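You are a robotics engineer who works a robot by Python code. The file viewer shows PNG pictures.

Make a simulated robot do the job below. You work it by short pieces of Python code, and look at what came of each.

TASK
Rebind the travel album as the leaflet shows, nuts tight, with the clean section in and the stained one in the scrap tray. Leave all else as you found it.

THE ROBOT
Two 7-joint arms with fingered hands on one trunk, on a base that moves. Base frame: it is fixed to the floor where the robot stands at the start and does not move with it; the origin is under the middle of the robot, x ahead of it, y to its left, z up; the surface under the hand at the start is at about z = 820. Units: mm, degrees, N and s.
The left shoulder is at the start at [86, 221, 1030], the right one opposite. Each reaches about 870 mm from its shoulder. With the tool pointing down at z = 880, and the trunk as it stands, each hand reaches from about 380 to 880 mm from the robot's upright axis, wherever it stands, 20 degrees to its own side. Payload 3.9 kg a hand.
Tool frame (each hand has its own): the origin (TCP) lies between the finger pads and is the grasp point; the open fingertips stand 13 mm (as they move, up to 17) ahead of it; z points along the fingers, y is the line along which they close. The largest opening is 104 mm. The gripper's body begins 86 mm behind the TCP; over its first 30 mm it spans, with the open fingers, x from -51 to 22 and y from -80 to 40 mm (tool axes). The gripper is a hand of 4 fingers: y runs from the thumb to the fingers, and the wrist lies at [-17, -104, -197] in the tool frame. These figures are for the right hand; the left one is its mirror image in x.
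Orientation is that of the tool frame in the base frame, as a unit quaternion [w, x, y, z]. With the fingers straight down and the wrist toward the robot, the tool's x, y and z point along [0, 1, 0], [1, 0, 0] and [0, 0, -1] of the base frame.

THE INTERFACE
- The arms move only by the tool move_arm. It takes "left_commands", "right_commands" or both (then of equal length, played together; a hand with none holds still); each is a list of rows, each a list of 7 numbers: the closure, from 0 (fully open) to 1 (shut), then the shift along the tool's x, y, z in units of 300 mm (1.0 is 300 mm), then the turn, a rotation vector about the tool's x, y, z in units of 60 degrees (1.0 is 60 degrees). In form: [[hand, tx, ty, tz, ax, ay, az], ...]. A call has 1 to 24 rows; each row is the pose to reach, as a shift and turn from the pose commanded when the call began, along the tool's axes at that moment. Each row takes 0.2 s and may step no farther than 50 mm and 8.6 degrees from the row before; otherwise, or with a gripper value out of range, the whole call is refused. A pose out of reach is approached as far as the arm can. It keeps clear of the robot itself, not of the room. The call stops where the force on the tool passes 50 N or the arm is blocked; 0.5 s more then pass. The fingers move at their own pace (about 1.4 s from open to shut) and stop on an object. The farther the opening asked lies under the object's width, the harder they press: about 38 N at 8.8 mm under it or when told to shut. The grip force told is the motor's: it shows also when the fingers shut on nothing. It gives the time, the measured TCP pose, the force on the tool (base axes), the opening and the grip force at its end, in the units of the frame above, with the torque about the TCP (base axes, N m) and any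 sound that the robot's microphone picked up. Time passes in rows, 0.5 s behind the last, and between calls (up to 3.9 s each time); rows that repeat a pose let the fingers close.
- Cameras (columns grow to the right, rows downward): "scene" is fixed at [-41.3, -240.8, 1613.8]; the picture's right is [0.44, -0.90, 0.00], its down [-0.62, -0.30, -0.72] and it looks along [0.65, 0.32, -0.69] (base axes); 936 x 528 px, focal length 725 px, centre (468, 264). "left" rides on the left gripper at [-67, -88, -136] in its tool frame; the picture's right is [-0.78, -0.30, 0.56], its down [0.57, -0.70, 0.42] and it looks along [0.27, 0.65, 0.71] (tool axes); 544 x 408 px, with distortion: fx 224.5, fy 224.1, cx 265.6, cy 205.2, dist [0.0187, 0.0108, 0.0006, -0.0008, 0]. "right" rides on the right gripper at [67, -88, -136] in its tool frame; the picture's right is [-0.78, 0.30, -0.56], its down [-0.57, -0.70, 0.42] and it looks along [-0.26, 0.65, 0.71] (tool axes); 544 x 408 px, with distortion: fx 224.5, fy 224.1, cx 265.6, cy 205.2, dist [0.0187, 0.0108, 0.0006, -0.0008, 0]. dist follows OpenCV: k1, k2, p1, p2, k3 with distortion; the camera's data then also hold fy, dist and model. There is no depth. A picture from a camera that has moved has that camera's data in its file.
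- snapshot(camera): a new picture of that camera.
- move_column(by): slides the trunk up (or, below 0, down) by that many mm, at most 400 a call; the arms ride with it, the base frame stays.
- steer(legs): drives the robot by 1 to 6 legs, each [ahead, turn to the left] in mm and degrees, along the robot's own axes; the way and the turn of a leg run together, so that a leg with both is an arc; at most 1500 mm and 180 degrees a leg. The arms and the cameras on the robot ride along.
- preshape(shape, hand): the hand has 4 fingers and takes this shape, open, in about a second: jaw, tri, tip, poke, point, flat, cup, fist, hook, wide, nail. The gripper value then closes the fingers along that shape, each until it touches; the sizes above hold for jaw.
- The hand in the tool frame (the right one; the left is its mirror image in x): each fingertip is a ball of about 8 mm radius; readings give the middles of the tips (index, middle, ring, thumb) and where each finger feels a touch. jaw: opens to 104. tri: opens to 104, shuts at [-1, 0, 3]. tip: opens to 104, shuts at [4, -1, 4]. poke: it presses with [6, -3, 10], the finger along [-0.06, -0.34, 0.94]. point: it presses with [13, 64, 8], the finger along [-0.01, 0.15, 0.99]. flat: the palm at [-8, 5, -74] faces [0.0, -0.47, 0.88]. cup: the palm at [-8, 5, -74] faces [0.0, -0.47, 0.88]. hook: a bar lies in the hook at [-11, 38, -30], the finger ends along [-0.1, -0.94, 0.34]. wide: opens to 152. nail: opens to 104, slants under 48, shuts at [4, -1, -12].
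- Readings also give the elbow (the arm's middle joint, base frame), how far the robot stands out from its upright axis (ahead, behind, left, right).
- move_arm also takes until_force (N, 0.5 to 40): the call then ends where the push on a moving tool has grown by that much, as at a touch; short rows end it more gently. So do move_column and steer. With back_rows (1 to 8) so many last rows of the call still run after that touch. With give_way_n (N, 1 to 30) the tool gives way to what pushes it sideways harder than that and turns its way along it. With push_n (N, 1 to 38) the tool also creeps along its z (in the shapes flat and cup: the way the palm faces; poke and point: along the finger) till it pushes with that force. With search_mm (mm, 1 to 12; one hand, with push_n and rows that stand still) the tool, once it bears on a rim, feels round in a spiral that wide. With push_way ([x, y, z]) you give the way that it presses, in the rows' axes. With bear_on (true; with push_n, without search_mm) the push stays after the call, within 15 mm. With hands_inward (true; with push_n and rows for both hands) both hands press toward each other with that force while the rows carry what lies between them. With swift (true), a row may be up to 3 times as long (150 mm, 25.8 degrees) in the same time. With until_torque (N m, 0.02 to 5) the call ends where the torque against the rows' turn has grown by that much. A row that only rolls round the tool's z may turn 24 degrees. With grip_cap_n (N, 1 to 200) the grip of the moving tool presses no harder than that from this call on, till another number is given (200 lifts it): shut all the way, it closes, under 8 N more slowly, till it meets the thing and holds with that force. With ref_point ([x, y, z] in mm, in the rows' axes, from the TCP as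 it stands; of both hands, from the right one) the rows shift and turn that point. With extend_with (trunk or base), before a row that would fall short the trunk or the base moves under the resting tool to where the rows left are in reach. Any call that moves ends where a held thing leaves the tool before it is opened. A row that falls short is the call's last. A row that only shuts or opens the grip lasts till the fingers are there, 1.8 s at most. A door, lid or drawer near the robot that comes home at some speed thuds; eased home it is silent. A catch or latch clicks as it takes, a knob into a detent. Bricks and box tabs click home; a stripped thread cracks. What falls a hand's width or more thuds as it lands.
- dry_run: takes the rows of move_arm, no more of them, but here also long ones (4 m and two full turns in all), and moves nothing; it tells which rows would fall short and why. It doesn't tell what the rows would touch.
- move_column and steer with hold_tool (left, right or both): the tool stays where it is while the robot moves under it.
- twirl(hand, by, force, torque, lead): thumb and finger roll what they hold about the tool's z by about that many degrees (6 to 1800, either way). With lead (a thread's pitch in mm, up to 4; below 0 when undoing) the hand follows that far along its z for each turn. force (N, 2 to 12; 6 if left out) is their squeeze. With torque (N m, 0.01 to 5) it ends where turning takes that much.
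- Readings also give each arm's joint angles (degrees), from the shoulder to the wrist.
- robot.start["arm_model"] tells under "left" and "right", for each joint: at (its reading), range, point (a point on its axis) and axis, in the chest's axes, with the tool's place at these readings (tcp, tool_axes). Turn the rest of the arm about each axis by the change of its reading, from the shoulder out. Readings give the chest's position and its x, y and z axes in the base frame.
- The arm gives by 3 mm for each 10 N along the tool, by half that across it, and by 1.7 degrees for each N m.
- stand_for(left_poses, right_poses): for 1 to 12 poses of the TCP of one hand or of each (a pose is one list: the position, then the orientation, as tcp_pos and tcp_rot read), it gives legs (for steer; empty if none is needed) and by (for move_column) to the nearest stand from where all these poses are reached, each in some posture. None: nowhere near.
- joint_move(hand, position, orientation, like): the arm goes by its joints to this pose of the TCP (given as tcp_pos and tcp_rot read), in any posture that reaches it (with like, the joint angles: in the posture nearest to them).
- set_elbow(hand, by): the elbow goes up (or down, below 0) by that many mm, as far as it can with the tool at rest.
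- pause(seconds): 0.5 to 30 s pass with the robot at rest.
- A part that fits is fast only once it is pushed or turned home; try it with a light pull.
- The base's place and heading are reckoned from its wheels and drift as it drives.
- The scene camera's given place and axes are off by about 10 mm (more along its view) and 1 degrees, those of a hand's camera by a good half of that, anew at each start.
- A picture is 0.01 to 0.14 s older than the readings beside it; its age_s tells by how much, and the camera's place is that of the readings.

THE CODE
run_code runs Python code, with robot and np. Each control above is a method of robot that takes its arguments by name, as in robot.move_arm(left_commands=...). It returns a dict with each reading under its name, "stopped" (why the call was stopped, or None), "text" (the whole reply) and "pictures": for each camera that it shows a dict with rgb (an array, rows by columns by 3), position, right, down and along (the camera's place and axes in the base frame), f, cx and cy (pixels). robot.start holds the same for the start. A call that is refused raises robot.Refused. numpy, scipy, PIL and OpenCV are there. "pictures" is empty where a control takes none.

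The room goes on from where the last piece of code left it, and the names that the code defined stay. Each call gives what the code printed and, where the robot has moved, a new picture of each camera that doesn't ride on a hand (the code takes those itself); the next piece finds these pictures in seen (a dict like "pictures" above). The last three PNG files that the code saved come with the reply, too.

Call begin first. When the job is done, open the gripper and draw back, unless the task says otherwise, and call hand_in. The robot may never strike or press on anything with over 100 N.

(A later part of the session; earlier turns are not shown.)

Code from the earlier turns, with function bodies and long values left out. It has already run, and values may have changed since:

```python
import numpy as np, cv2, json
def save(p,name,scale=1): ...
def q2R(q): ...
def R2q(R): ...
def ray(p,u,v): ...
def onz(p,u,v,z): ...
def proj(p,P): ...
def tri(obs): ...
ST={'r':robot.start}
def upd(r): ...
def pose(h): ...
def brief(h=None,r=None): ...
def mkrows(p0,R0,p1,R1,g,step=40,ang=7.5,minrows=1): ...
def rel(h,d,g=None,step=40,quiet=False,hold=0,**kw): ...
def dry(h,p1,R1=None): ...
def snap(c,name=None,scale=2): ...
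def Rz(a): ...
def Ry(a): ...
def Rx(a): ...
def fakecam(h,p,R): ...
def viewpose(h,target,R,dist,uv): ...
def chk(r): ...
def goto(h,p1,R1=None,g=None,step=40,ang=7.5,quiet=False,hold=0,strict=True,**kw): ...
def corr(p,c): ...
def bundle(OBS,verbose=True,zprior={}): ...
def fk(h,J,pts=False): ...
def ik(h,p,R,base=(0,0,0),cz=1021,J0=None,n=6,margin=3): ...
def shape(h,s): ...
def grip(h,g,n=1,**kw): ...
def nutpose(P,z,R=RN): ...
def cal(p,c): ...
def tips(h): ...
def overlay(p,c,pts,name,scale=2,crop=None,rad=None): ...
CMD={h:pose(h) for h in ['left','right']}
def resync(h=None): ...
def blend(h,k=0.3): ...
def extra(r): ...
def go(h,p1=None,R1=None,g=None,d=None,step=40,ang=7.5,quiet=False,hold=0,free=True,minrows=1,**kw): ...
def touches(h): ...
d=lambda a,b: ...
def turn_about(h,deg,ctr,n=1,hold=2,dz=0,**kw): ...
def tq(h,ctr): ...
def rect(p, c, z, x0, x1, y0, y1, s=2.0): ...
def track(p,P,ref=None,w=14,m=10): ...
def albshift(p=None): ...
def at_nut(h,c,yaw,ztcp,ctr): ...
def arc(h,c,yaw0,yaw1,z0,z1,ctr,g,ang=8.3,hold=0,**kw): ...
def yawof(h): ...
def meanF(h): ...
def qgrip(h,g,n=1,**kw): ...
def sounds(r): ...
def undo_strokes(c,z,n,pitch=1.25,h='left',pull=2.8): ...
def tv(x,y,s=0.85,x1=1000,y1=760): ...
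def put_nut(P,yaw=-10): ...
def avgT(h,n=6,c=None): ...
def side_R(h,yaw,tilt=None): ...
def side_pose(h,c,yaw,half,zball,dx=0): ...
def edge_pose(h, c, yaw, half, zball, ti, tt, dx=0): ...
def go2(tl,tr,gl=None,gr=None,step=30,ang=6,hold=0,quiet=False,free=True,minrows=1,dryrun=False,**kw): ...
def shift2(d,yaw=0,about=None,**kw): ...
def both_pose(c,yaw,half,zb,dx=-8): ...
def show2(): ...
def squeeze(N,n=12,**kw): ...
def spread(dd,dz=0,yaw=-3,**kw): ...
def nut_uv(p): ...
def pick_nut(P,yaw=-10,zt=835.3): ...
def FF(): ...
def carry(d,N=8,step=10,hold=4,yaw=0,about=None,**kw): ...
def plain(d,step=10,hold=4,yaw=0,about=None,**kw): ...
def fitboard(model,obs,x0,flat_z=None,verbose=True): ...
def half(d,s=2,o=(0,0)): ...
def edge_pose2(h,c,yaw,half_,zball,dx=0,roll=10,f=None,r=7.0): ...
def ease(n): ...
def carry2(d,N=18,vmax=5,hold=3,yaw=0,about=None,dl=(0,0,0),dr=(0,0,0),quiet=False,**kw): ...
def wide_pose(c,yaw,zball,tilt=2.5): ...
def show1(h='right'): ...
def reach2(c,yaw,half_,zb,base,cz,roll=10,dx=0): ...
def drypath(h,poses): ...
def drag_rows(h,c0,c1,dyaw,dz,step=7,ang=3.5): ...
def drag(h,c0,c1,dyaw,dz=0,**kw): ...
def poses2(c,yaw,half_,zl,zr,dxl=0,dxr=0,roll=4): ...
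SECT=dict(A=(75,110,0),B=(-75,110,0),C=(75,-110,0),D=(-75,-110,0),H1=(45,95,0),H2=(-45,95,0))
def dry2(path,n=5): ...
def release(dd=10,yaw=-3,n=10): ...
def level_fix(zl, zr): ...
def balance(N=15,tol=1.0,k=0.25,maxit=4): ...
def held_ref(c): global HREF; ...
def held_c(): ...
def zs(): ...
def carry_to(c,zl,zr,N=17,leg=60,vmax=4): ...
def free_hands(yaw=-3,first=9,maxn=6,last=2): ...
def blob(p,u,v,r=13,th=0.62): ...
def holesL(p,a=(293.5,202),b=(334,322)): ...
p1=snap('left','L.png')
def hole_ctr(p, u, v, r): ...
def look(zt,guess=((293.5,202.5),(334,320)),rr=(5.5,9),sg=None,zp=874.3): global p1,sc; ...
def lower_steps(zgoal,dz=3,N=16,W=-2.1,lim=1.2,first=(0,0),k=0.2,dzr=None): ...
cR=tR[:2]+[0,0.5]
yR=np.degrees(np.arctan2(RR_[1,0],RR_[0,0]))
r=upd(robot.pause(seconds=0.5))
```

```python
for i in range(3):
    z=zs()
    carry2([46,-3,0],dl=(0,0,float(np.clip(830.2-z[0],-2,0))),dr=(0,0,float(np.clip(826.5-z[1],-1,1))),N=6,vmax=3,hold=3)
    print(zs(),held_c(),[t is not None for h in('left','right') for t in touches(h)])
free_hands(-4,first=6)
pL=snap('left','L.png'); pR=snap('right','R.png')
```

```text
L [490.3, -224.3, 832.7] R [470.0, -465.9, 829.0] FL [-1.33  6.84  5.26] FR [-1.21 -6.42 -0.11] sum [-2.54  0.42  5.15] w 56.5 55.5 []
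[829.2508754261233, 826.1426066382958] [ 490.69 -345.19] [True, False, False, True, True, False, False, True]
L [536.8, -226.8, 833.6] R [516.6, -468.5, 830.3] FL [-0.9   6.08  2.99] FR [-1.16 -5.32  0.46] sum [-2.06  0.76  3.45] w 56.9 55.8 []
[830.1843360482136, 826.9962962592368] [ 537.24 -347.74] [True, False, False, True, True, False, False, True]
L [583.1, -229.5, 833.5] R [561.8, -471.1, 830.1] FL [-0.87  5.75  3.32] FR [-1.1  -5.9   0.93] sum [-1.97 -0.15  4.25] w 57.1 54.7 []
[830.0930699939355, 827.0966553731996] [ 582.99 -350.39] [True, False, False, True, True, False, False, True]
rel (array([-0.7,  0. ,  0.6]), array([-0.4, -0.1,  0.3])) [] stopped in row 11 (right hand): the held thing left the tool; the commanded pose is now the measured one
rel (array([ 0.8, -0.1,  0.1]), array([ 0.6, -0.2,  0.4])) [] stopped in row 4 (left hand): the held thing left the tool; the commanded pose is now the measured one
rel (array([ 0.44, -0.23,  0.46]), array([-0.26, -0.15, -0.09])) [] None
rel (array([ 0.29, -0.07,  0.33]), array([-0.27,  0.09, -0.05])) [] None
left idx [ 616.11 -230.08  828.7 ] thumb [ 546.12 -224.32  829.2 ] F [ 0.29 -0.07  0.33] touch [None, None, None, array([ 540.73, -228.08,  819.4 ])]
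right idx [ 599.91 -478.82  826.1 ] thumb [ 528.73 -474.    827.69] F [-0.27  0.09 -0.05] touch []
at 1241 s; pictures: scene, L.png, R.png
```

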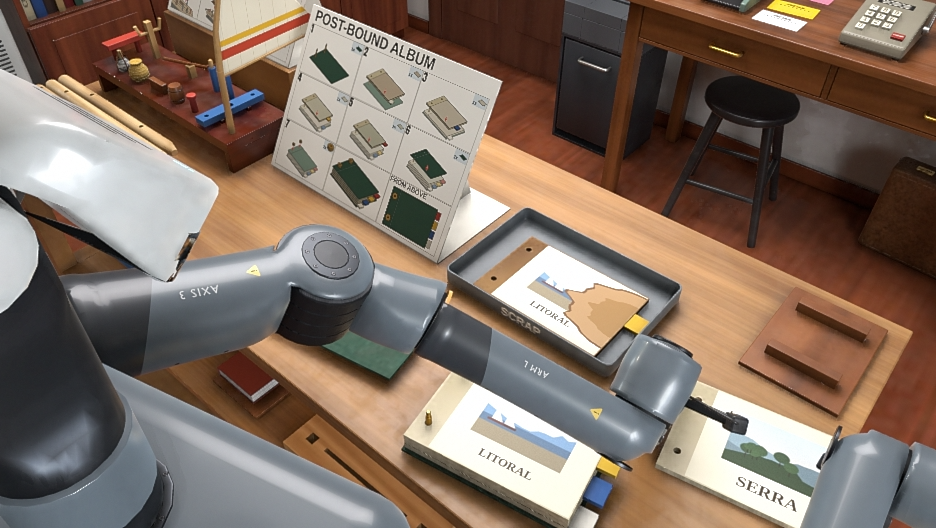

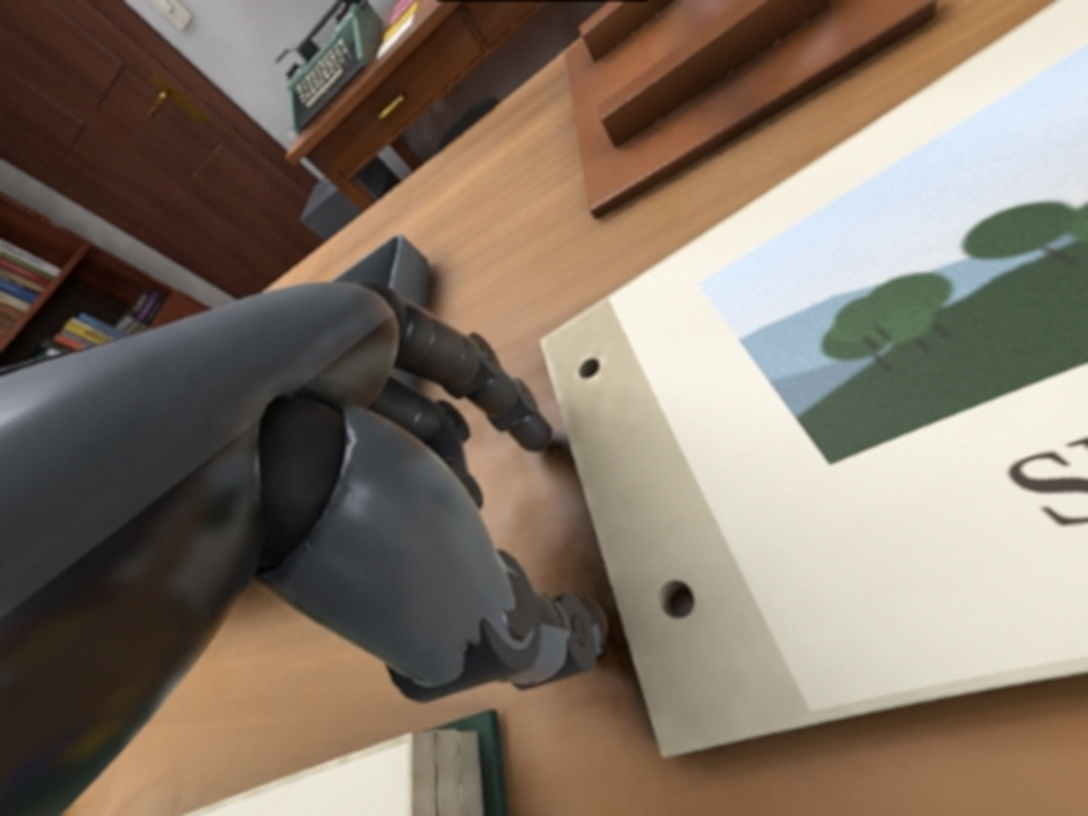

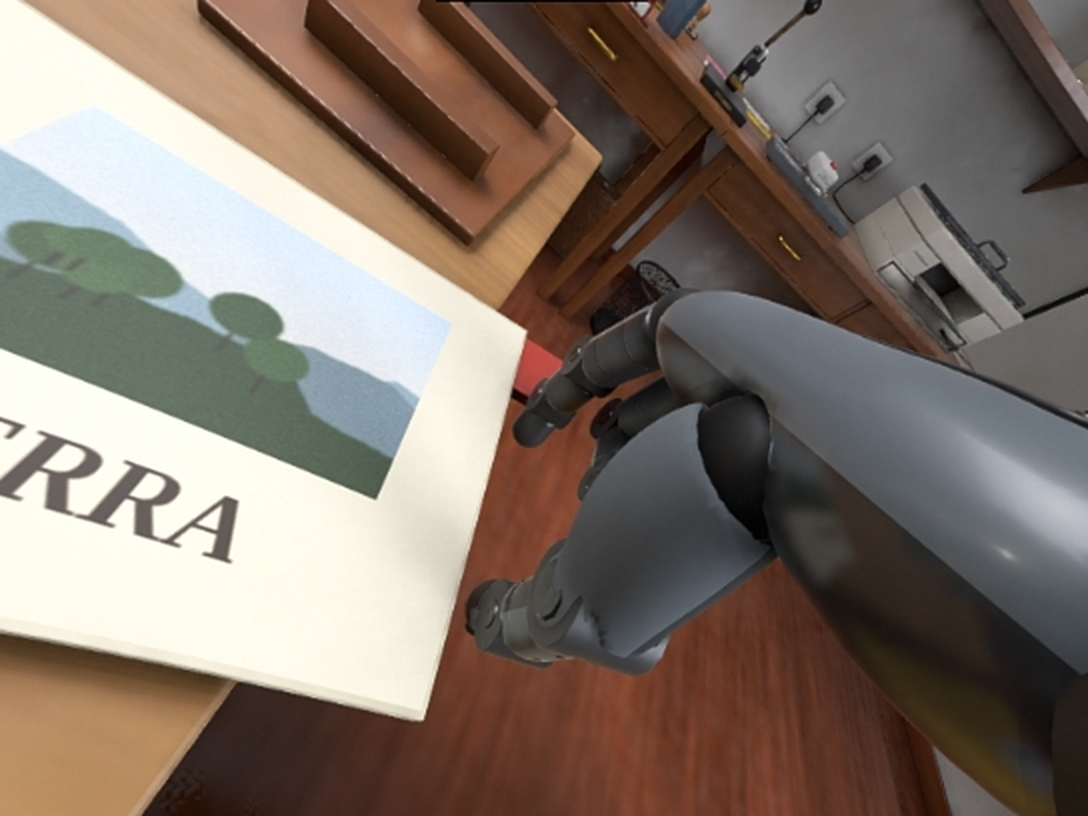

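```python
RR_,tR=fitboard(SECT,[(pL,'left',half({'A':(540,341),'B':(662,757),'H1':(590,367),'H2':(678,599)})),(pR,'right',half({'C':(527,332),'D':(424,720)}))],[583,-350,829.6,-4],flat_z=829.3)
cR=tR[:2]+[0,0.5]; yR=np.degrees(np.arctan2(RR_[1,0],RR_[0,0]))
def yawed(T,a,h):
    p,R=T; f=np.array(ST['r'][h+'_fingertips']); m=p+R@((f[0]+f[3])/2)
    return m+Rz(a)@(p-m),Rz(a)@R
go('left',d=[0,0,18],quiet=True)
go('left',*yawed(edge_pose2('left',cR,yR,116,850,-6,24),-0.8,'left'),quiet=True,hold=2,ang=5)
r=go('left',*yawed(edge_pose2('left',cR,yR,116,836,-6,24),-0.8,'left'),quiet=True,step=3,until_force=2)
r=go('left',d=[0,0,-9],step=0.8,until_force=1.5,quiet=True,free=False)
Tl=yawed(edge_pose2('left',cR,yR,110+3,830.4,-6,24),-0.8,'left'); Tr=yawed(edge_pose2('right',cR,yR,110+3,824.5,-10,2),0.8,'right')
go2(Tl,Tr,step=2,quiet=True,hold=3,free=False,grip_cap_n=1)
show2()
squeeze(7,10); show2()
squeeze(15,10); show2()
```

```text
pose [ 579.85 -353.07  829.83   -4.21    0.      0.05] res [ 1.8 -1.6  2.8 -1.1 -0.2  0.4 -0.7  1.4 -0.5 -0.3 -2.8 -1.1  1.6  0.
  0.5]
left pos [583.5, -222.8, 831.9] rot [0.14, 0.671, 0.712, -0.155] F [0.4, 0.4, 0.6] T [0.02, 0.04, 0.0] w 56.9 gf 0.0 J [72.0, 9.6, -92.7, 72.9, 30.9, -50.2, 116.7]
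STOPPED: stopped in row 10 (left hand): the force on the tool changed by as much as was asked; the commanded pose now lies on the row's line, as far along as the tool got
  > left_touch: [-, -, -, [5.9, -40.5, 11.6]]
  > stopped in row 10 (left hand): the force on the tool changed by as much as was asked; the commanded pose now lies on the row's line, as far along as the tool got
left idx [ 618.88 -236.25  829.92] thumb [ 547.34 -230.31  829.84] F [-0.2  -0.22  0.01] touch []
right idx [ 596.77 -472.61  823.18] thumb [ 525.54 -468.42  822.95] F [ 0.49  0.65 -0.18] touch []
  > left_mean force: [0.57, 6.09, 0.87]
  > left_touch: [[-14.7, 37.2, 13.3], -, -, [-2.7, -39.7, 11.6]]
  > right_mean force: [-0.6, -6.27, 0.25]
  > right_touch: [[16.3, 35.1, 2.2], -, -, [7.0, -38.8, -0.3]]
left idx [ 619.41 -236.22  832.2 ] thumb [ 549.05 -228.96  831.14] F [0.57 6.09 0.87] touch [array([ 622.97, -243.93,  826.49]), None, None, array([ 545.49, -236.47,  825.48])]
right idx [ 594.68 -469.84  823.59] thumb [ 522.11 -465.68  823.12] F [-0.6  -6.27  0.25] touch [array([ 596.31, -464.45,  826.5 ]), None, None, array([ 522.01, -458.73,  826.52])]
  > left_mean force: [0.2, 14.04, 1.78]
  > left_touch: [[-14.0, 37.7, 12.9], -, -, [-3.0, -41.4, 11.6]]
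  > right_mean force: [-1.05, -14.03, -0.59]
  > right_touch: [[15.5, 34.7, 1.5], -, -, [6.1, -37.9, -1.1]]
left idx [ 622.28 -236.67  832.62] thumb [ 551.54 -230.18  830.67] F [ 0.2  14.04  1.78] touch [array([ 625.89, -244.42,  825.9 ]), None, None, array([ 546.28, -238.01,  825.13])]
right idx [ 595.39 -469.92  823.65] thumb [ 523.57 -465.72  823.53] F [ -1.05 -14.03  -0.59] touch [array([ 596.18, -465.19,  827.19]), None, None, array([ 523.16, -459.41,  827.36])]
at 1254 s; pictures: scene
```

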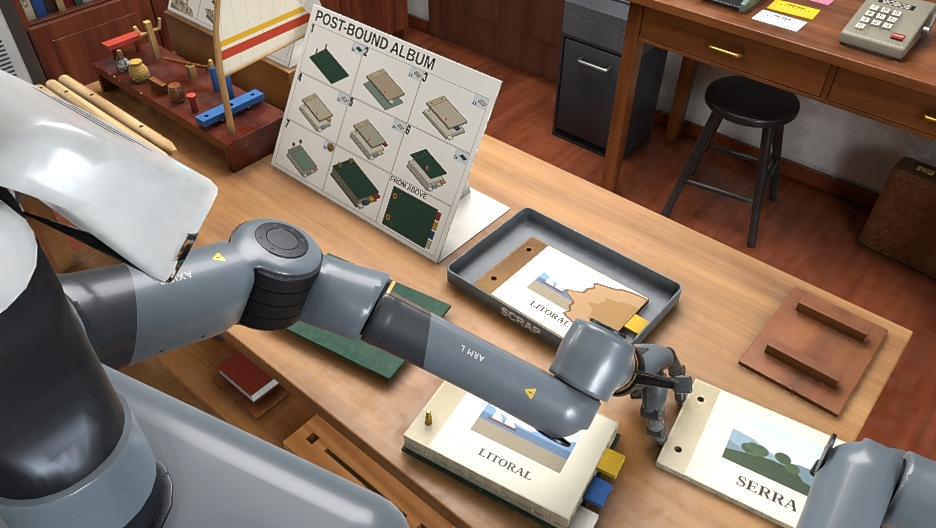

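```python
carry2([0,0,0],dl=(0,0,-2.2),N=5,vmax=0.7,hold=8); show2()
squeeze(15,12); show2()
pL0=snap('left')
carry2([0,0,10],dl=(0,0,2),N=16,vmax=1.5,hold=5); show2()
pL=snap('left','L.png'); pR=snap('right','R.png')
```

```text
L [584.6, -228.0, 831.1] R [559.6, -476.1, 826.2] FL [1.15 3.88 2.58] FR [-0.56 -3.98 -0.01] sum [ 0.59 -0.1   2.57] w 54.9 55.9 []
left idx [ 619.86 -236.67  830.7 ] thumb [ 548.7  -230.41  829.48] F [1.15 3.88 2.58] touch [array([ 620.99, -244.41,  823.81]), None, None, array([ 544.5 , -234.19,  821.69])]
right idx [ 594.97 -472.4   823.13] thumb [ 524.13 -468.8   822.6 ] F [-0.56 -3.98 -0.01] touch [array([ 596.79, -466.65,  825.87]), None, None, array([ 524.51, -461.46,  826.34])]
  > left_mean force: [-0.63, 13.93, 5.26]
  > left_touch: [[-13.3, 36.6, 12.1], -, -, [0.4, -40.4, 11.6]]
  > right_mean force: [-1.03, -13.98, -0.66]
  > right_touch: [[15.4, 35.5, -0.1], -, -, [6.1, -37.9, -1.7]]
left idx [ 621.34 -238.12  830.45] thumb [ 548.77 -231.78  830.01] F [-0.63 13.93  5.26] touch [array([ 622.74, -244.7 ,  824.55]), None, None, array([ 545.08, -235.68,  822.5 ])]
right idx [ 594.79 -470.71  824.06] thumb [ 523.4  -466.06  823.07] F [ -1.03 -13.98  -0.66] touch [array([ 596.19, -465.49,  827.91]), None, None, array([ 522.44, -459.42,  827.17])]
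L [585.7, -228.9, 839.1] R [557.8, -472.8, 836.0] FL [ 0.52 16.26 -0.98] FR [ -0.42 -16.18  -0.89] sum [ 0.1   0.08 -1.87] w 54.5 55.9 []
left idx [ 619.77 -238.03  836.33] thumb [ 549.2  -231.32  837.03] F [ 0.52 16.26 -0.98] touch [array([ 622.64, -244.92,  831.51]), None, None, array([ 545.72, -238.68,  830.41])]
right idx [ 594.27 -470.31  833.46] thumb [ 522.96 -465.36  832.48] F [ -0.42 -16.18  -0.89] touch [array([ 594.85, -464.96,  835.28]), None, None, array([ 521.53, -458.2 ,  835.99])]
at 1263 s; pictures: scene, L.png, R.png
```

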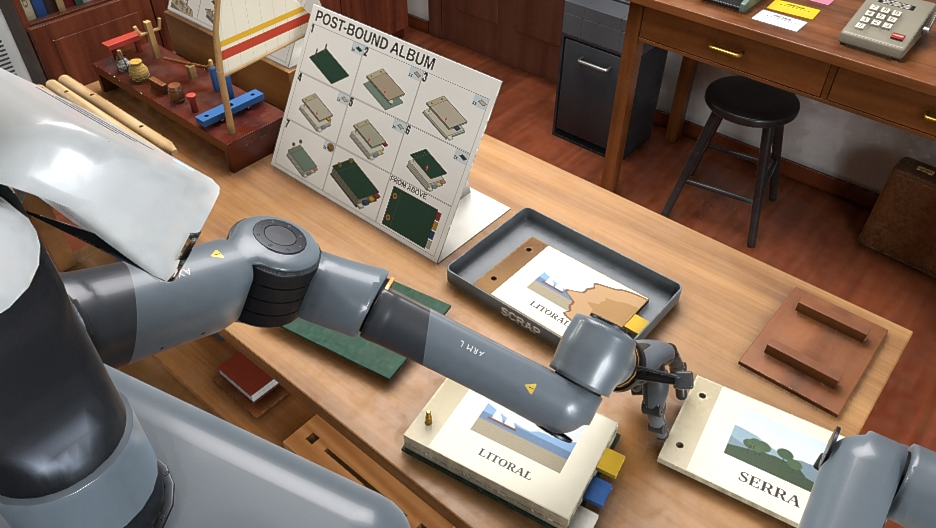

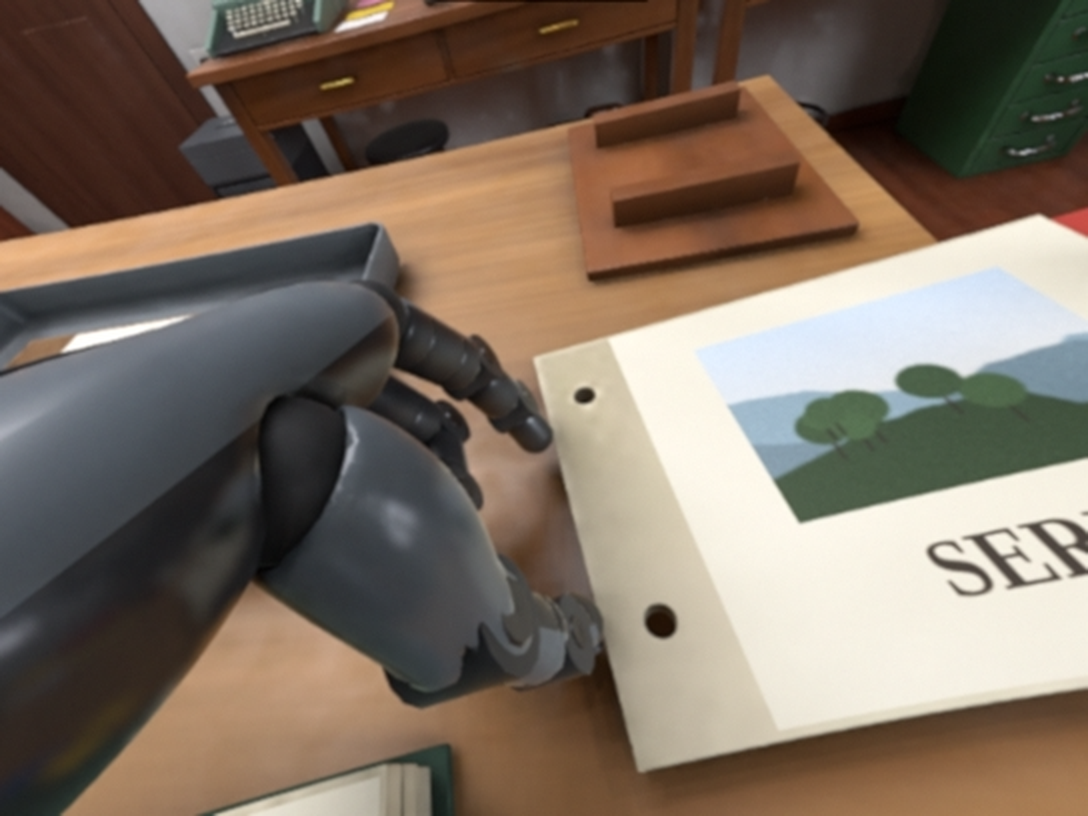

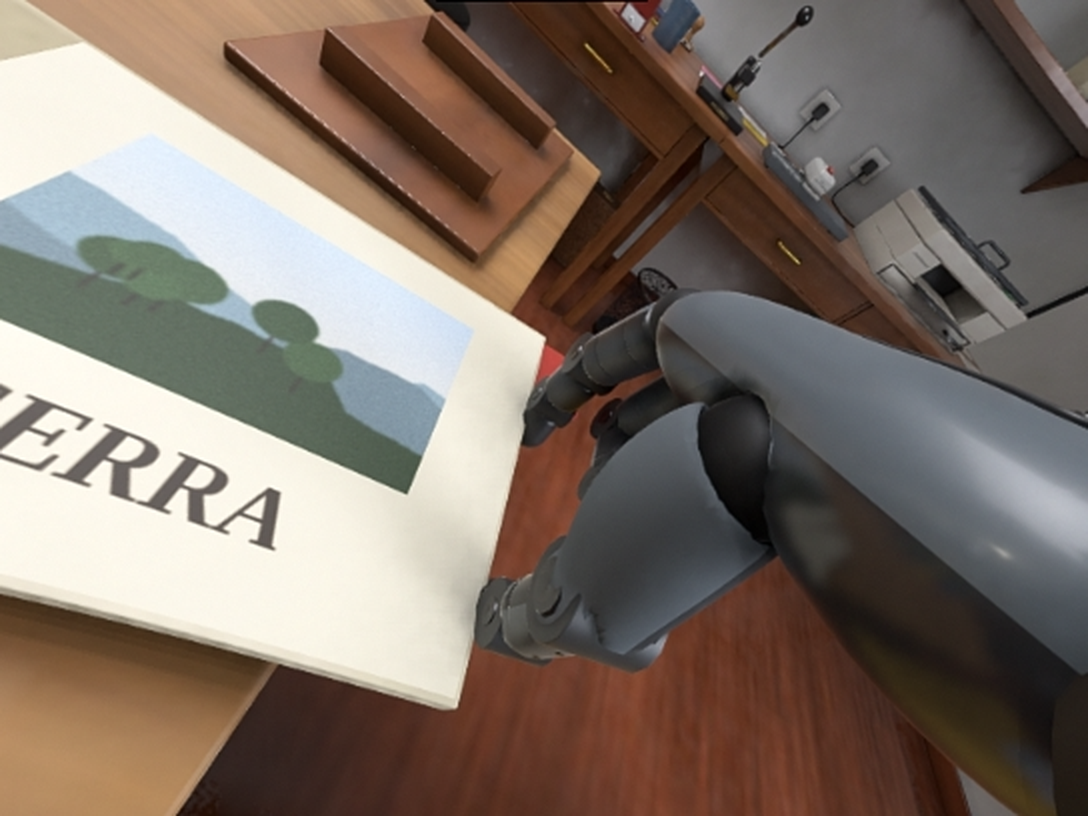

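```python
g0=((292.3,197.7),(330.5,310.8))
def hl_(p): return [hole_ctr(p,*g,r)[0] for g,r in zip(g0,(5.5,8.5))]
print(hl_(pL0),hl_(pL))
carry2([0,0,0],dl=(0,0,3),N=16,vmax=1.5,hold=14); print(hl_(snap('left')),zs())
held_ref(cR)
carry_to(cR,878,871.5,N=16.5); print(hl_(snap('left')))
carry_to([525,-245],879,872.5,N=16.5); print(hl_(snap('left')))
carry_to([465,-140],880,873.5,N=16.5)
show2()
Hl,Hs=look(zs()[0]-2,guess=g0,rr=(5.5,8.5)); save(p1,'L.png',2)
```

```text
[array([291.96, 197.54]), array([330.13, 312.36])] [array([292.39, 197.89]), array([330.48, 310.6 ])]
L [585.7, -229.5, 842.8] R [558.2, -473.0, 836.5] FL [-0.03 16.17 -1.12] FR [ -0.07 -16.14  -0.83] sum [-0.1   0.03 -1.95] w 57.8 56.3 []
[array([292.25, 197.9 ]), array([331.78, 310.84])] [840.9385218714636, 833.2638715170557]
L [586.8, -228.8, 879.3] R [559.0, -473.1, 875.4] FL [ 0.28 17.18 -1.19] FR [  0.07 -16.95  -0.59] sum [ 0.35  0.23 -1.78] w 56.3 54.8 []
[array([292.4 , 198.31]), array([331.61, 310.84])]
L [566.7, -193.2, 880.1] R [540.1, -438.8, 875.1] FL [ 0.15 17.35 -1.12] FR [ -0.27 -17.32  -0.94] sum [-0.12  0.03 -2.06] w 54.6 55.1 []
L [549.0, -156.9, 879.6] R [521.9, -403.1, 875.2] FL [ 0.68 15.79 -1.13] FR [ -0.85 -16.08  -0.87] sum [-0.17 -0.29 -2.  ] w 54.6 55.5 []
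L [530.0, -121.2, 880.3] R [504.1, -364.6, 876.2] FL [ 0.79 15.9  -1.72] FR [ -0.83 -16.11  -0.79] sum [-0.04 -0.21 -2.51] w 55.1 54.9 []
[array([291.97, 198.57]), array([331.55, 310.88])]
L [510.4, -86.6, 880.9] R [483.2, -330.5, 877.2] FL [ 0.95 16.65 -1.25] FR [ -0.85 -16.93  -0.73] sum [ 0.1  -0.28 -1.98] w 55.8 55.5 []
L [489.8, -50.9, 881.3] R [464.8, -295.6, 877.5] FL [ 0.76 16.88 -1.26] FR [ -1.01 -16.64  -0.7 ] sum [-0.25  0.24 -1.96] w 55.5 54.7 []
L [470.2, -16.8, 881.1] R [443.3, -261.8, 876.4] FL [ 1.29 17.08 -1.4 ] FR [ -1.65 -16.59  -0.81] sum [-0.36  0.49 -2.21] w 55.9 55.3 []
left idx [504.85 -26.37 879.29] thumb [433.92 -19.87 878.74] F [ 1.29 17.08 -1.4 ] touch [array([507.79, -33.35, 872.67]), None, None, array([429.86, -27.31, 872.05])]
right idx [ 479.4  -258.99  872.67] thumb [ 408.56 -254.45  871.9 ] F [ -1.65 -16.59  -0.81] touch [array([ 481.27, -254.12,  874.73]), None, None, array([ 407.51, -248.56,  877.2 ])]
left cam holes [array([292.32, 199.2 ]), array([331.14, 310.04])] [array([516.55, -50.57, 877.01]), array([428.8 , -43.68, 877.01])] d 88.01915908032079 yaw -4.488879245077878
scene holes [array([521.17, 382.95]), array([486.03, 432.85])] [array([515.2 , -53.45, 877.01]), array([427.74, -45.42, 877.01])] yaw -5.245213454067789
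at 1292 s; pictures: scene, b.png, L.png
```

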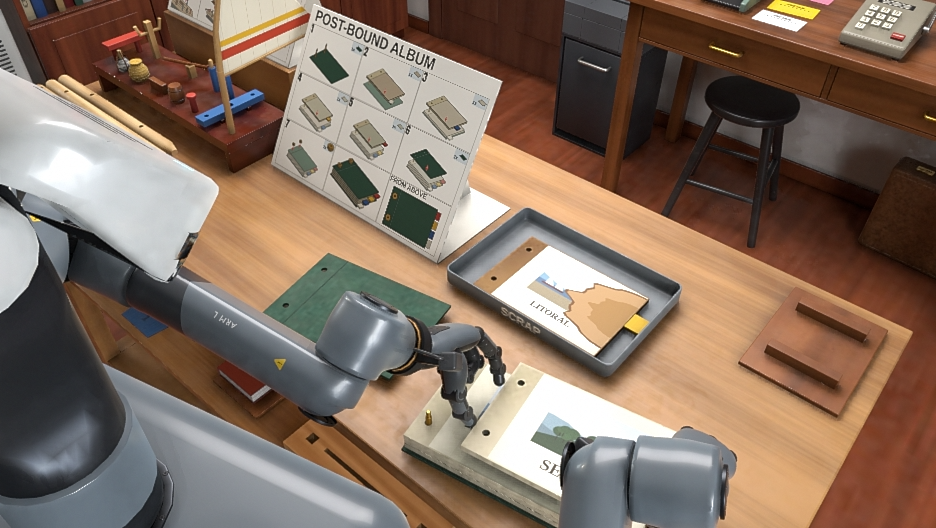

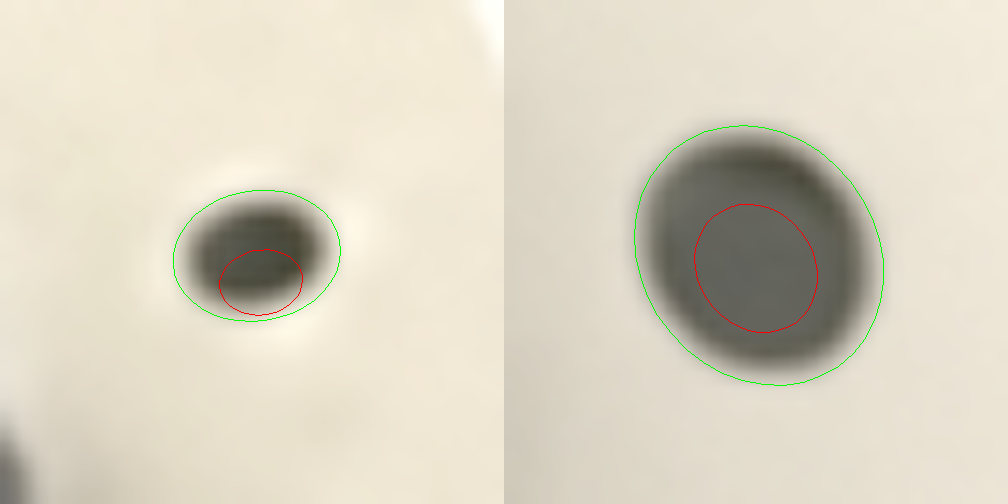

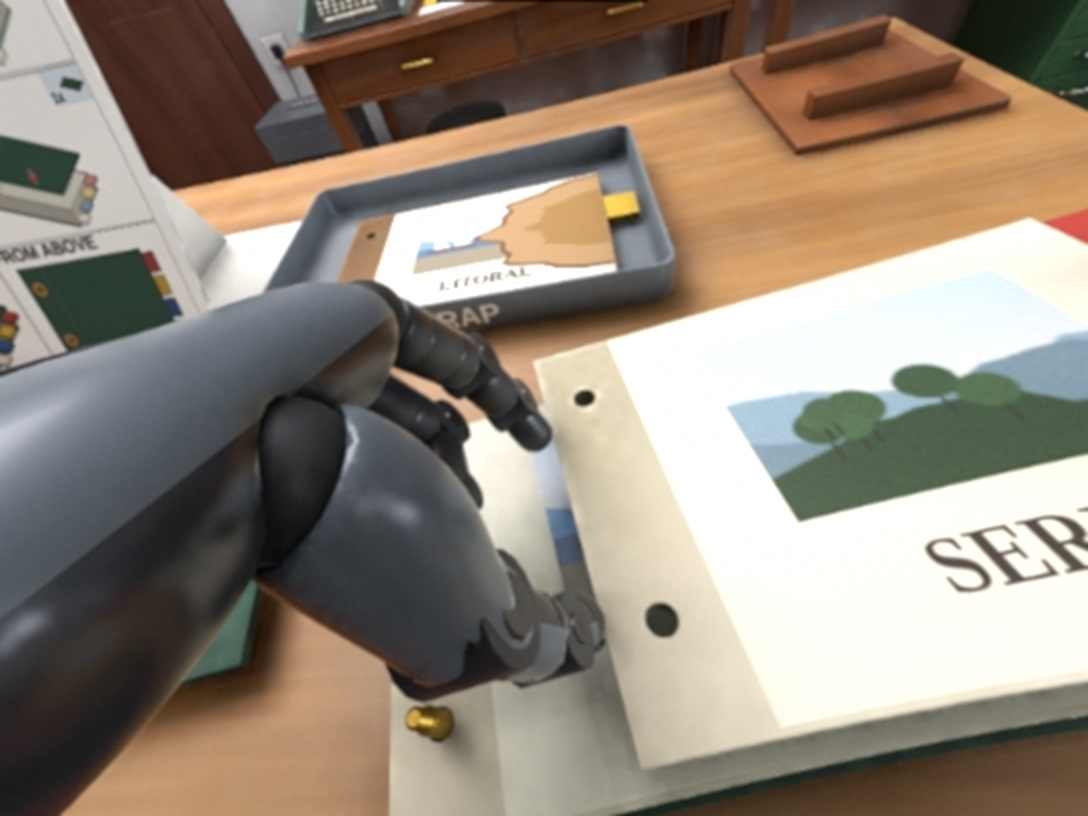

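```python
mid=np.array([472.6,-48.2]); held_ref(mid)
carry_to(mid,894,887.5,N=16.5)
carry2([-2.7*0.5,78.2*0.5,0],yaw=0.9,about=held_c(),N=16.5,vmax=4,hold=2)
carry_to(mid+[-2.7,78.2],894,887.5,N=16.5)
carry2([0,0,-4],N=16,vmax=1.2,hold=3)
show2()
Hl,Hs=look(zs()[0]-3,guess=g0,rr=(5.5,8.5))
```

```text
L [469.4, -15.2, 894.4] R [444.4, -261.0, 891.3] FL [ 1.41 16.82 -1.42] FR [ -1.37 -16.84  -0.55] sum [ 0.04 -0.02 -1.97] w 55.3 55.8 []
L [468.4, 21.8, 894.0] R [445.3, -221.5, 892.4] FL [ 0.68 17.02 -1.52] FR [ -0.33 -17.46  -0.35] sum [ 0.35 -0.44 -1.87] w 56.0 55.6 []
L [465.0, 61.6, 896.0] R [443.3, -183.2, 890.3] FL [ 0.6  17.05 -1.1 ] FR [ -0.74 -16.94  -1.07] sum [-0.14  0.11 -2.17] w 55.1 55.2 []
L [465.2, 62.2, 892.2] R [442.5, -182.1, 887.9] FL [ 1.2  16.16 -1.27] FR [ -0.6  -16.06  -0.58] sum [ 0.6   0.1  -1.85] w 55.1 56.0 []
left idx [499.37  53.89 891.29] thumb [428.97  58.6  889.85] F [ 1.2  16.16 -1.27] touch [array([502.15,  46.32, 884.83]), None, None, array([424.75,  50.74, 883.44])]
right idx [ 478.08 -179.05  884.87] thumb [ 407.66 -175.18  883.5 ] F [ -0.6  -16.06  -0.58] touch [array([ 479.18, -173.79,  885.94]), None, None, array([ 406.48, -169.19,  888.13])]
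left cam holes [array([292.54, 199.86]), array([331.15, 310.45])] [array([513.36,  29.17, 887.57]), array([425.12,  34.72, 887.57])] d 88.41363936104872 yaw -3.5956563952349123
scene holes [array([464.09, 357.92]), array([426.66, 405.61])] [array([511.54,  26.03, 887.57]), array([424.09,  33.22, 887.57])] yaw -4.6975450425641725
at 1303 s; pictures: scene, b.png
```

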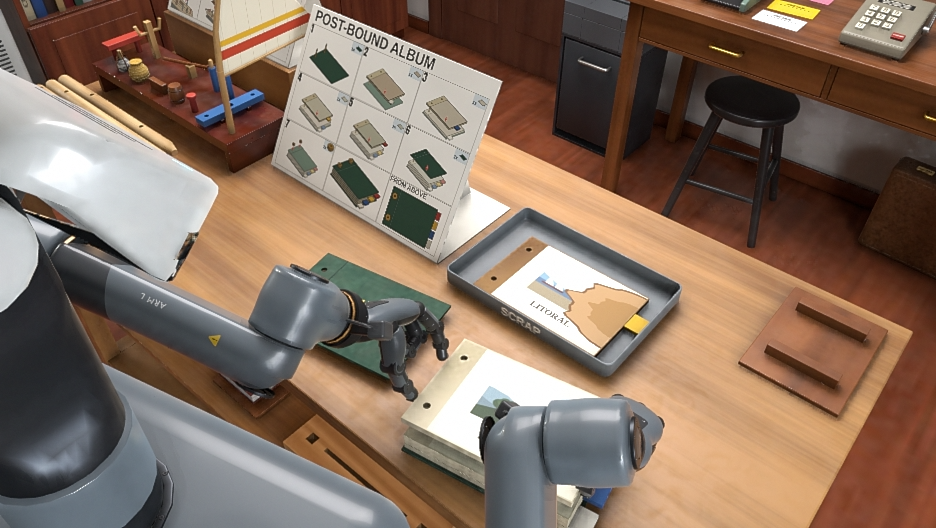

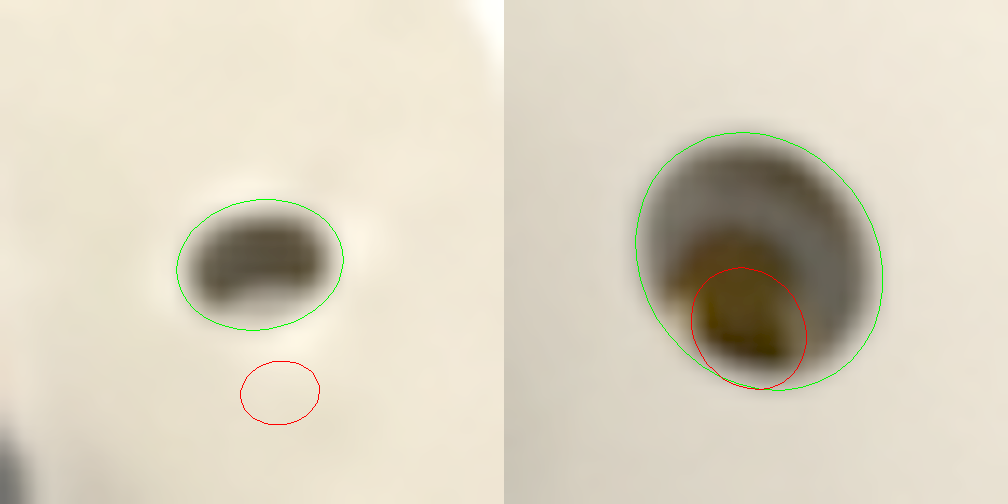

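```python
lower_steps(879,first=(1.3,0.0),dzr=6.5,W=-2.0)
Hl,Hs=look(zs()[0]-3,guess=g0,rr=(5.5,8.5))
```

```text
[886.9 880.3] FL [ 0.85 15.9  -1.27] FR [ -1.07 -16.03  -0.83] sum [-0.22 -0.13 -2.1 ] []
[884.4 878.2] FL [ 0.98 16.02 -1.13] FR [ -0.82 -15.82  -0.69] sum [ 0.16  0.2  -1.82] []
[882.8 874.7] FL [ 0.75 15.18  0.01] FR [  0.15 -15.91  -0.66] sum [ 0.9  -0.73 -0.65] []
resistance
left cam holes [array([290.52, 201.98]), array([328.94, 311.42])] [array([512.26,  30.65, 879.83]), array([426.14,  36.18, 879.83])] d 86.30144637258599 yaw -3.678347136346328
scene holes [array([462.86, 362.38]), array([426.4 , 409.08])] [array([509.88,  26.99, 879.83]), array([424.23,  33.97, 879.83])] yaw -4.65891852440685
at 1311 s; pictures: scene, b.png
```

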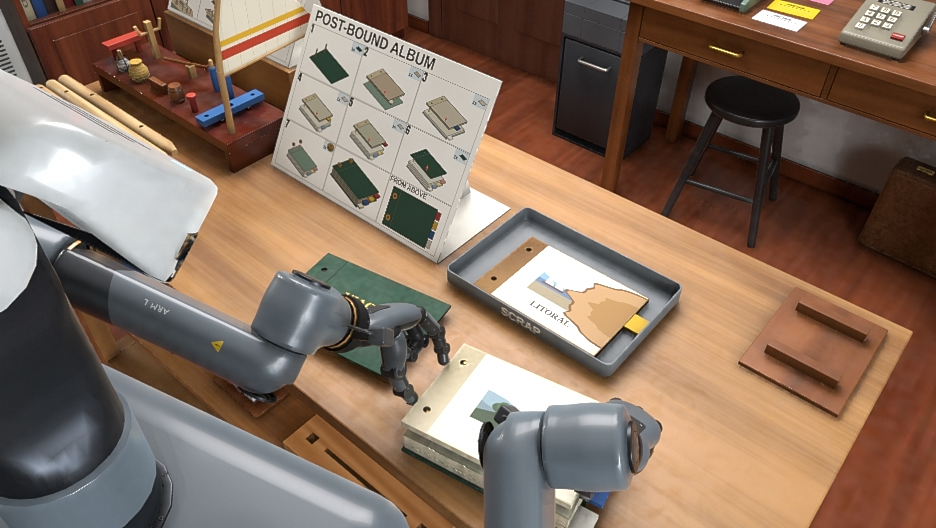

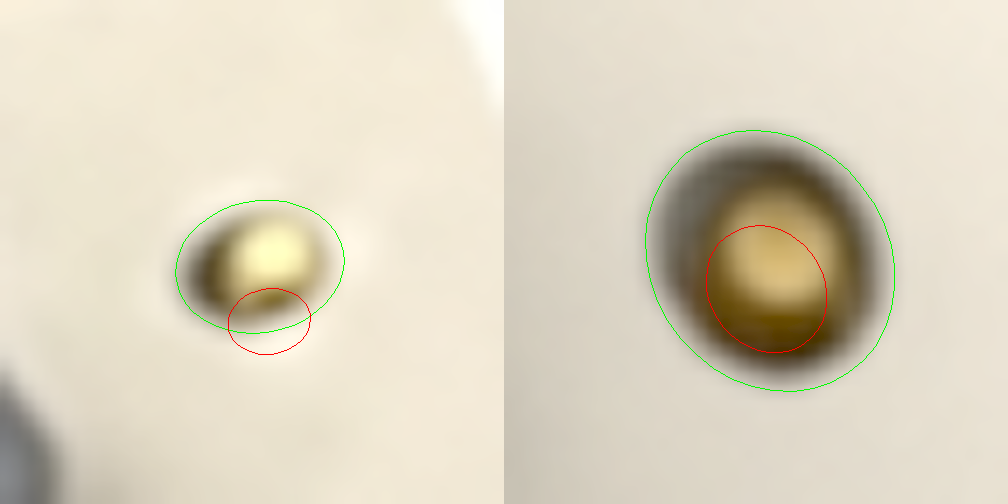

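```python
show2()
try:
    carry2([0.7,-0.9,-1.5],N=14,vmax=1,hold=4); show2()
    ok=lower_steps(872,dz=2.5,dzr=7.5,W=-2.0,lim=1.8,N=14)
except RuntimeError as e: print(e)
show2()
pL=snap('left','L.png'); pR=snap('right','R.png')
```

```text
left idx [501.42  50.83 882.47] thumb [430.13  57.95 883.18] F [ 0.75 15.18  0.01] touch [array([502.92,  46.04, 876.14]), None, None, array([425.77,  51.34, 875.04])]
right idx [ 480.87 -179.38  874.74] thumb [ 409.48 -175.06  874.76] F [  0.15 -15.91  -0.66] touch [array([ 479.78, -173.8 ,  875.85]), None, None, array([ 407.85, -169.79,  879.45])]
L [466.4, 61.5, 882.7] R [445.6, -183.6, 876.5] FL [-0.15 14.84  0.43] FR [  0.67 -14.11  -0.74] sum [ 0.52  0.73 -0.31] w 56.6 56.4 []
left idx [501.93  51.94 882.19] thumb [429.19  57.57 880.97] F [-0.15 14.84  0.43] touch [array([503.66,  45.55, 874.69]), None, None, array([425.22,  49.67, 874.58])]
right idx [ 481.9  -179.79  873.69] thumb [ 410.96 -176.66  873.2 ] F [  0.67 -14.11  -0.74] touch [array([ 481.53, -173.96,  875.01]), None, None, array([ 409.1 , -170.74,  877.68])]
[881.2 871.6] FL [-0.4  14.26  4.59] FR [ -0.28 -13.76  -0.55] sum [-0.68  0.5   4.04] []
resistance
left idx [501.57  51.98 881.89] thumb [430.95  56.88 880.48] F [-0.4  14.26  4.59] touch [array([503.6 ,  45.2 , 875.02]), None, None, array([425.79,  49.91, 874.23])]
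right idx [ 481.12 -180.45  872.09] thumb [ 410.19 -177.21  871.2 ] F [ -0.28 -13.76  -0.55] touch [array([ 481.14, -174.69,  873.52]), None, None, array([ 408.13, -170.12,  875.29])]
at 1315 s; pictures: scene, L.png, R.png
```

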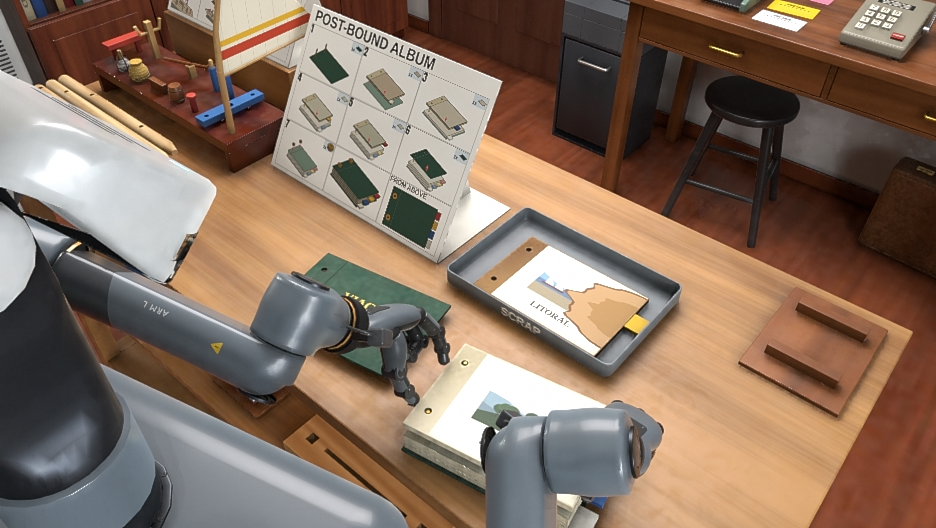

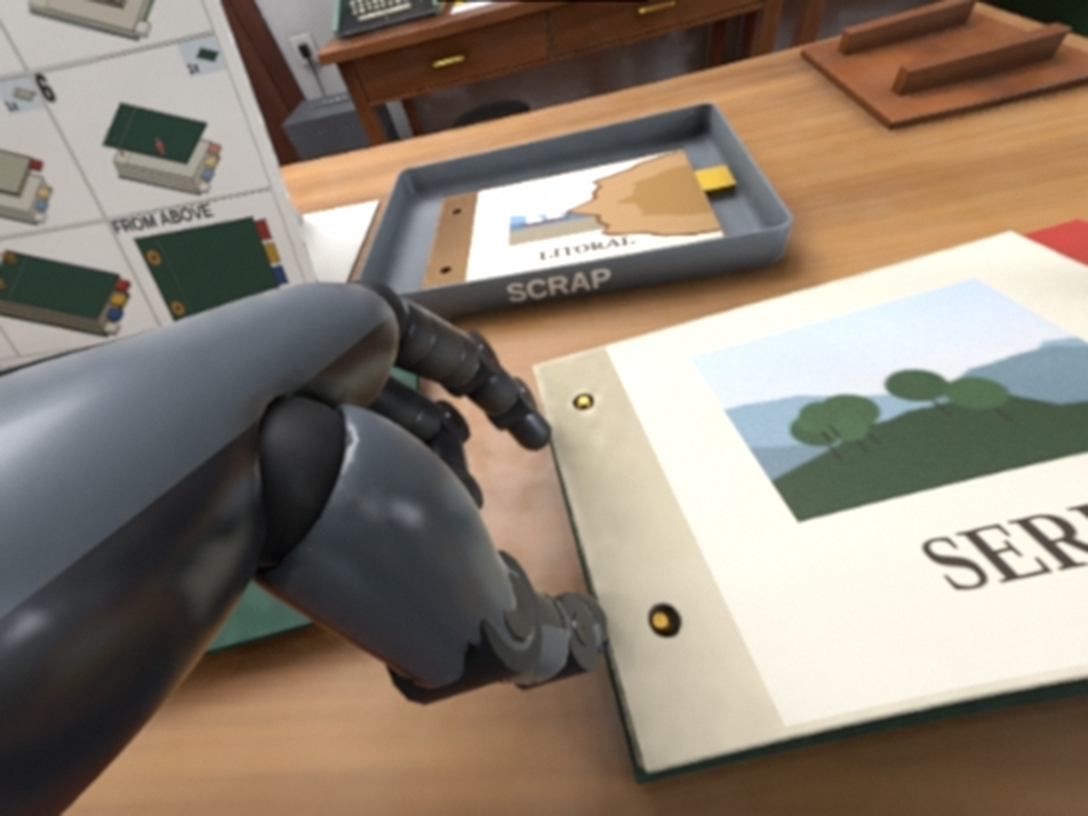

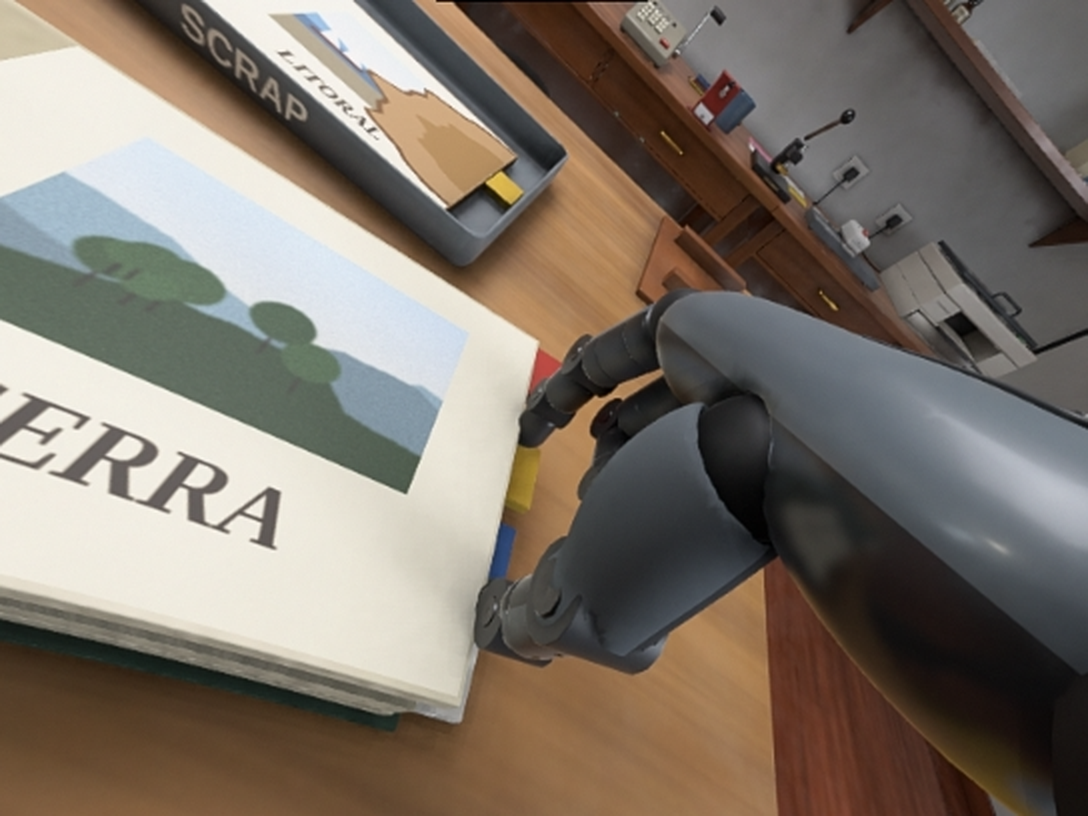

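```python
Hl,Hs=look(875.0,guess=((291.5,200.5),(332,310)),rr=(5.5,8.5))
```

```text
left cam holes [array([291.85, 200.95]), array([332.5 , 310.28])] [array([515.45,  28.39, 875.  ]), array([426.69,  33.15, 875.  ])] d 88.88396577023494 yaw -3.070855553629822
scene holes [array([464.45, 363.16]), array([427.82, 410.53])] [array([513.18,  26.33, 875.  ]), array([426.09,  33.19, 875.  ])] yaw -4.5082486148366
at 1315 s; pictures: b.png
```

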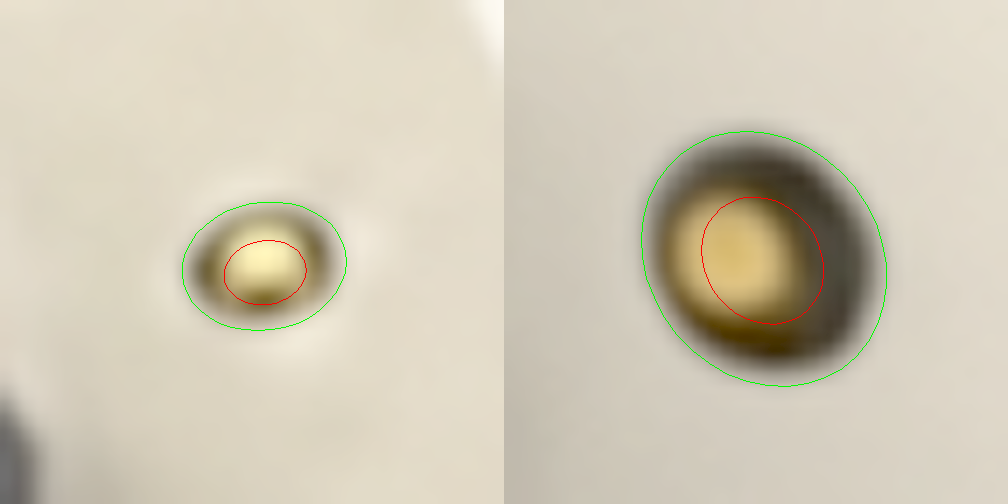

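```python
try:
    carry2([0,0.3,0],dl=(0,0,1.5),yaw=-0.6,about=(514,28),N=14,vmax=0.6,hold=4)
    Hl,Hs=look(875.0,guess=((291.5,200.5),(332,310)),rr=(5.5,8.5))
    ok=lower_steps(874,dz=2,dzr=8.5,W=-2.0,lim=3,N=14)
except RuntimeError as e: print(e)
show2()
```

```text
L [466.7, 61.2, 880.7] R [443.0, -183.3, 873.9] FL [ 0.09 13.37 -1.39] FR [  0.03 -13.93  -0.87] sum [ 0.12 -0.56 -2.26] w 54.4 55.5 []
left cam holes [array([289.96, 201.9 ]), array([328.6 , 310.43])] [array([514.28,  28.84, 875.  ]), array([427.49,  34.66, 875.  ])] d 86.98171197087592 yaw -3.8333240832641997
scene holes [array([464.11, 364.13]), array([426.7 , 409.76])] [array([511.53,  26.  , 875.  ]), array([426.48,  34.98, 875.  ])] yaw -6.030628935664174
[879.4 867.9] FL [ 0.61 14.12 -0.8 ] FR [  0.43 -13.67  -0.9 ] sum [ 1.04  0.45 -1.7 ] []
[875.9 867.8] FL [-0.29 13.77 -1.4 ] FR [  0.36 -14.38  -0.68] sum [ 0.07 -0.61 -2.08] []
[874.5 865.5] FL [-0.47 13.54 -1.64] FR [  0.56 -14.15  -1.04] sum [ 0.09 -0.61 -2.68] []
left idx [502.95  52.71 874.97] thumb [432.55  58.11 874.02] F [-0.47 13.54 -1.64] touch [None, None, None, array([426.84,  51.73, 866.67])]
right idx [ 477.64 -178.22  865.28] thumb [ 407.04 -175.2   865.77] F [  0.56 -14.15  -1.04] touch [array([ 477.92, -173.95,  866.9 ]), None, None, array([ 405.43, -169.48,  868.87])]
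at 1325 s; pictures: scene, b.png
```

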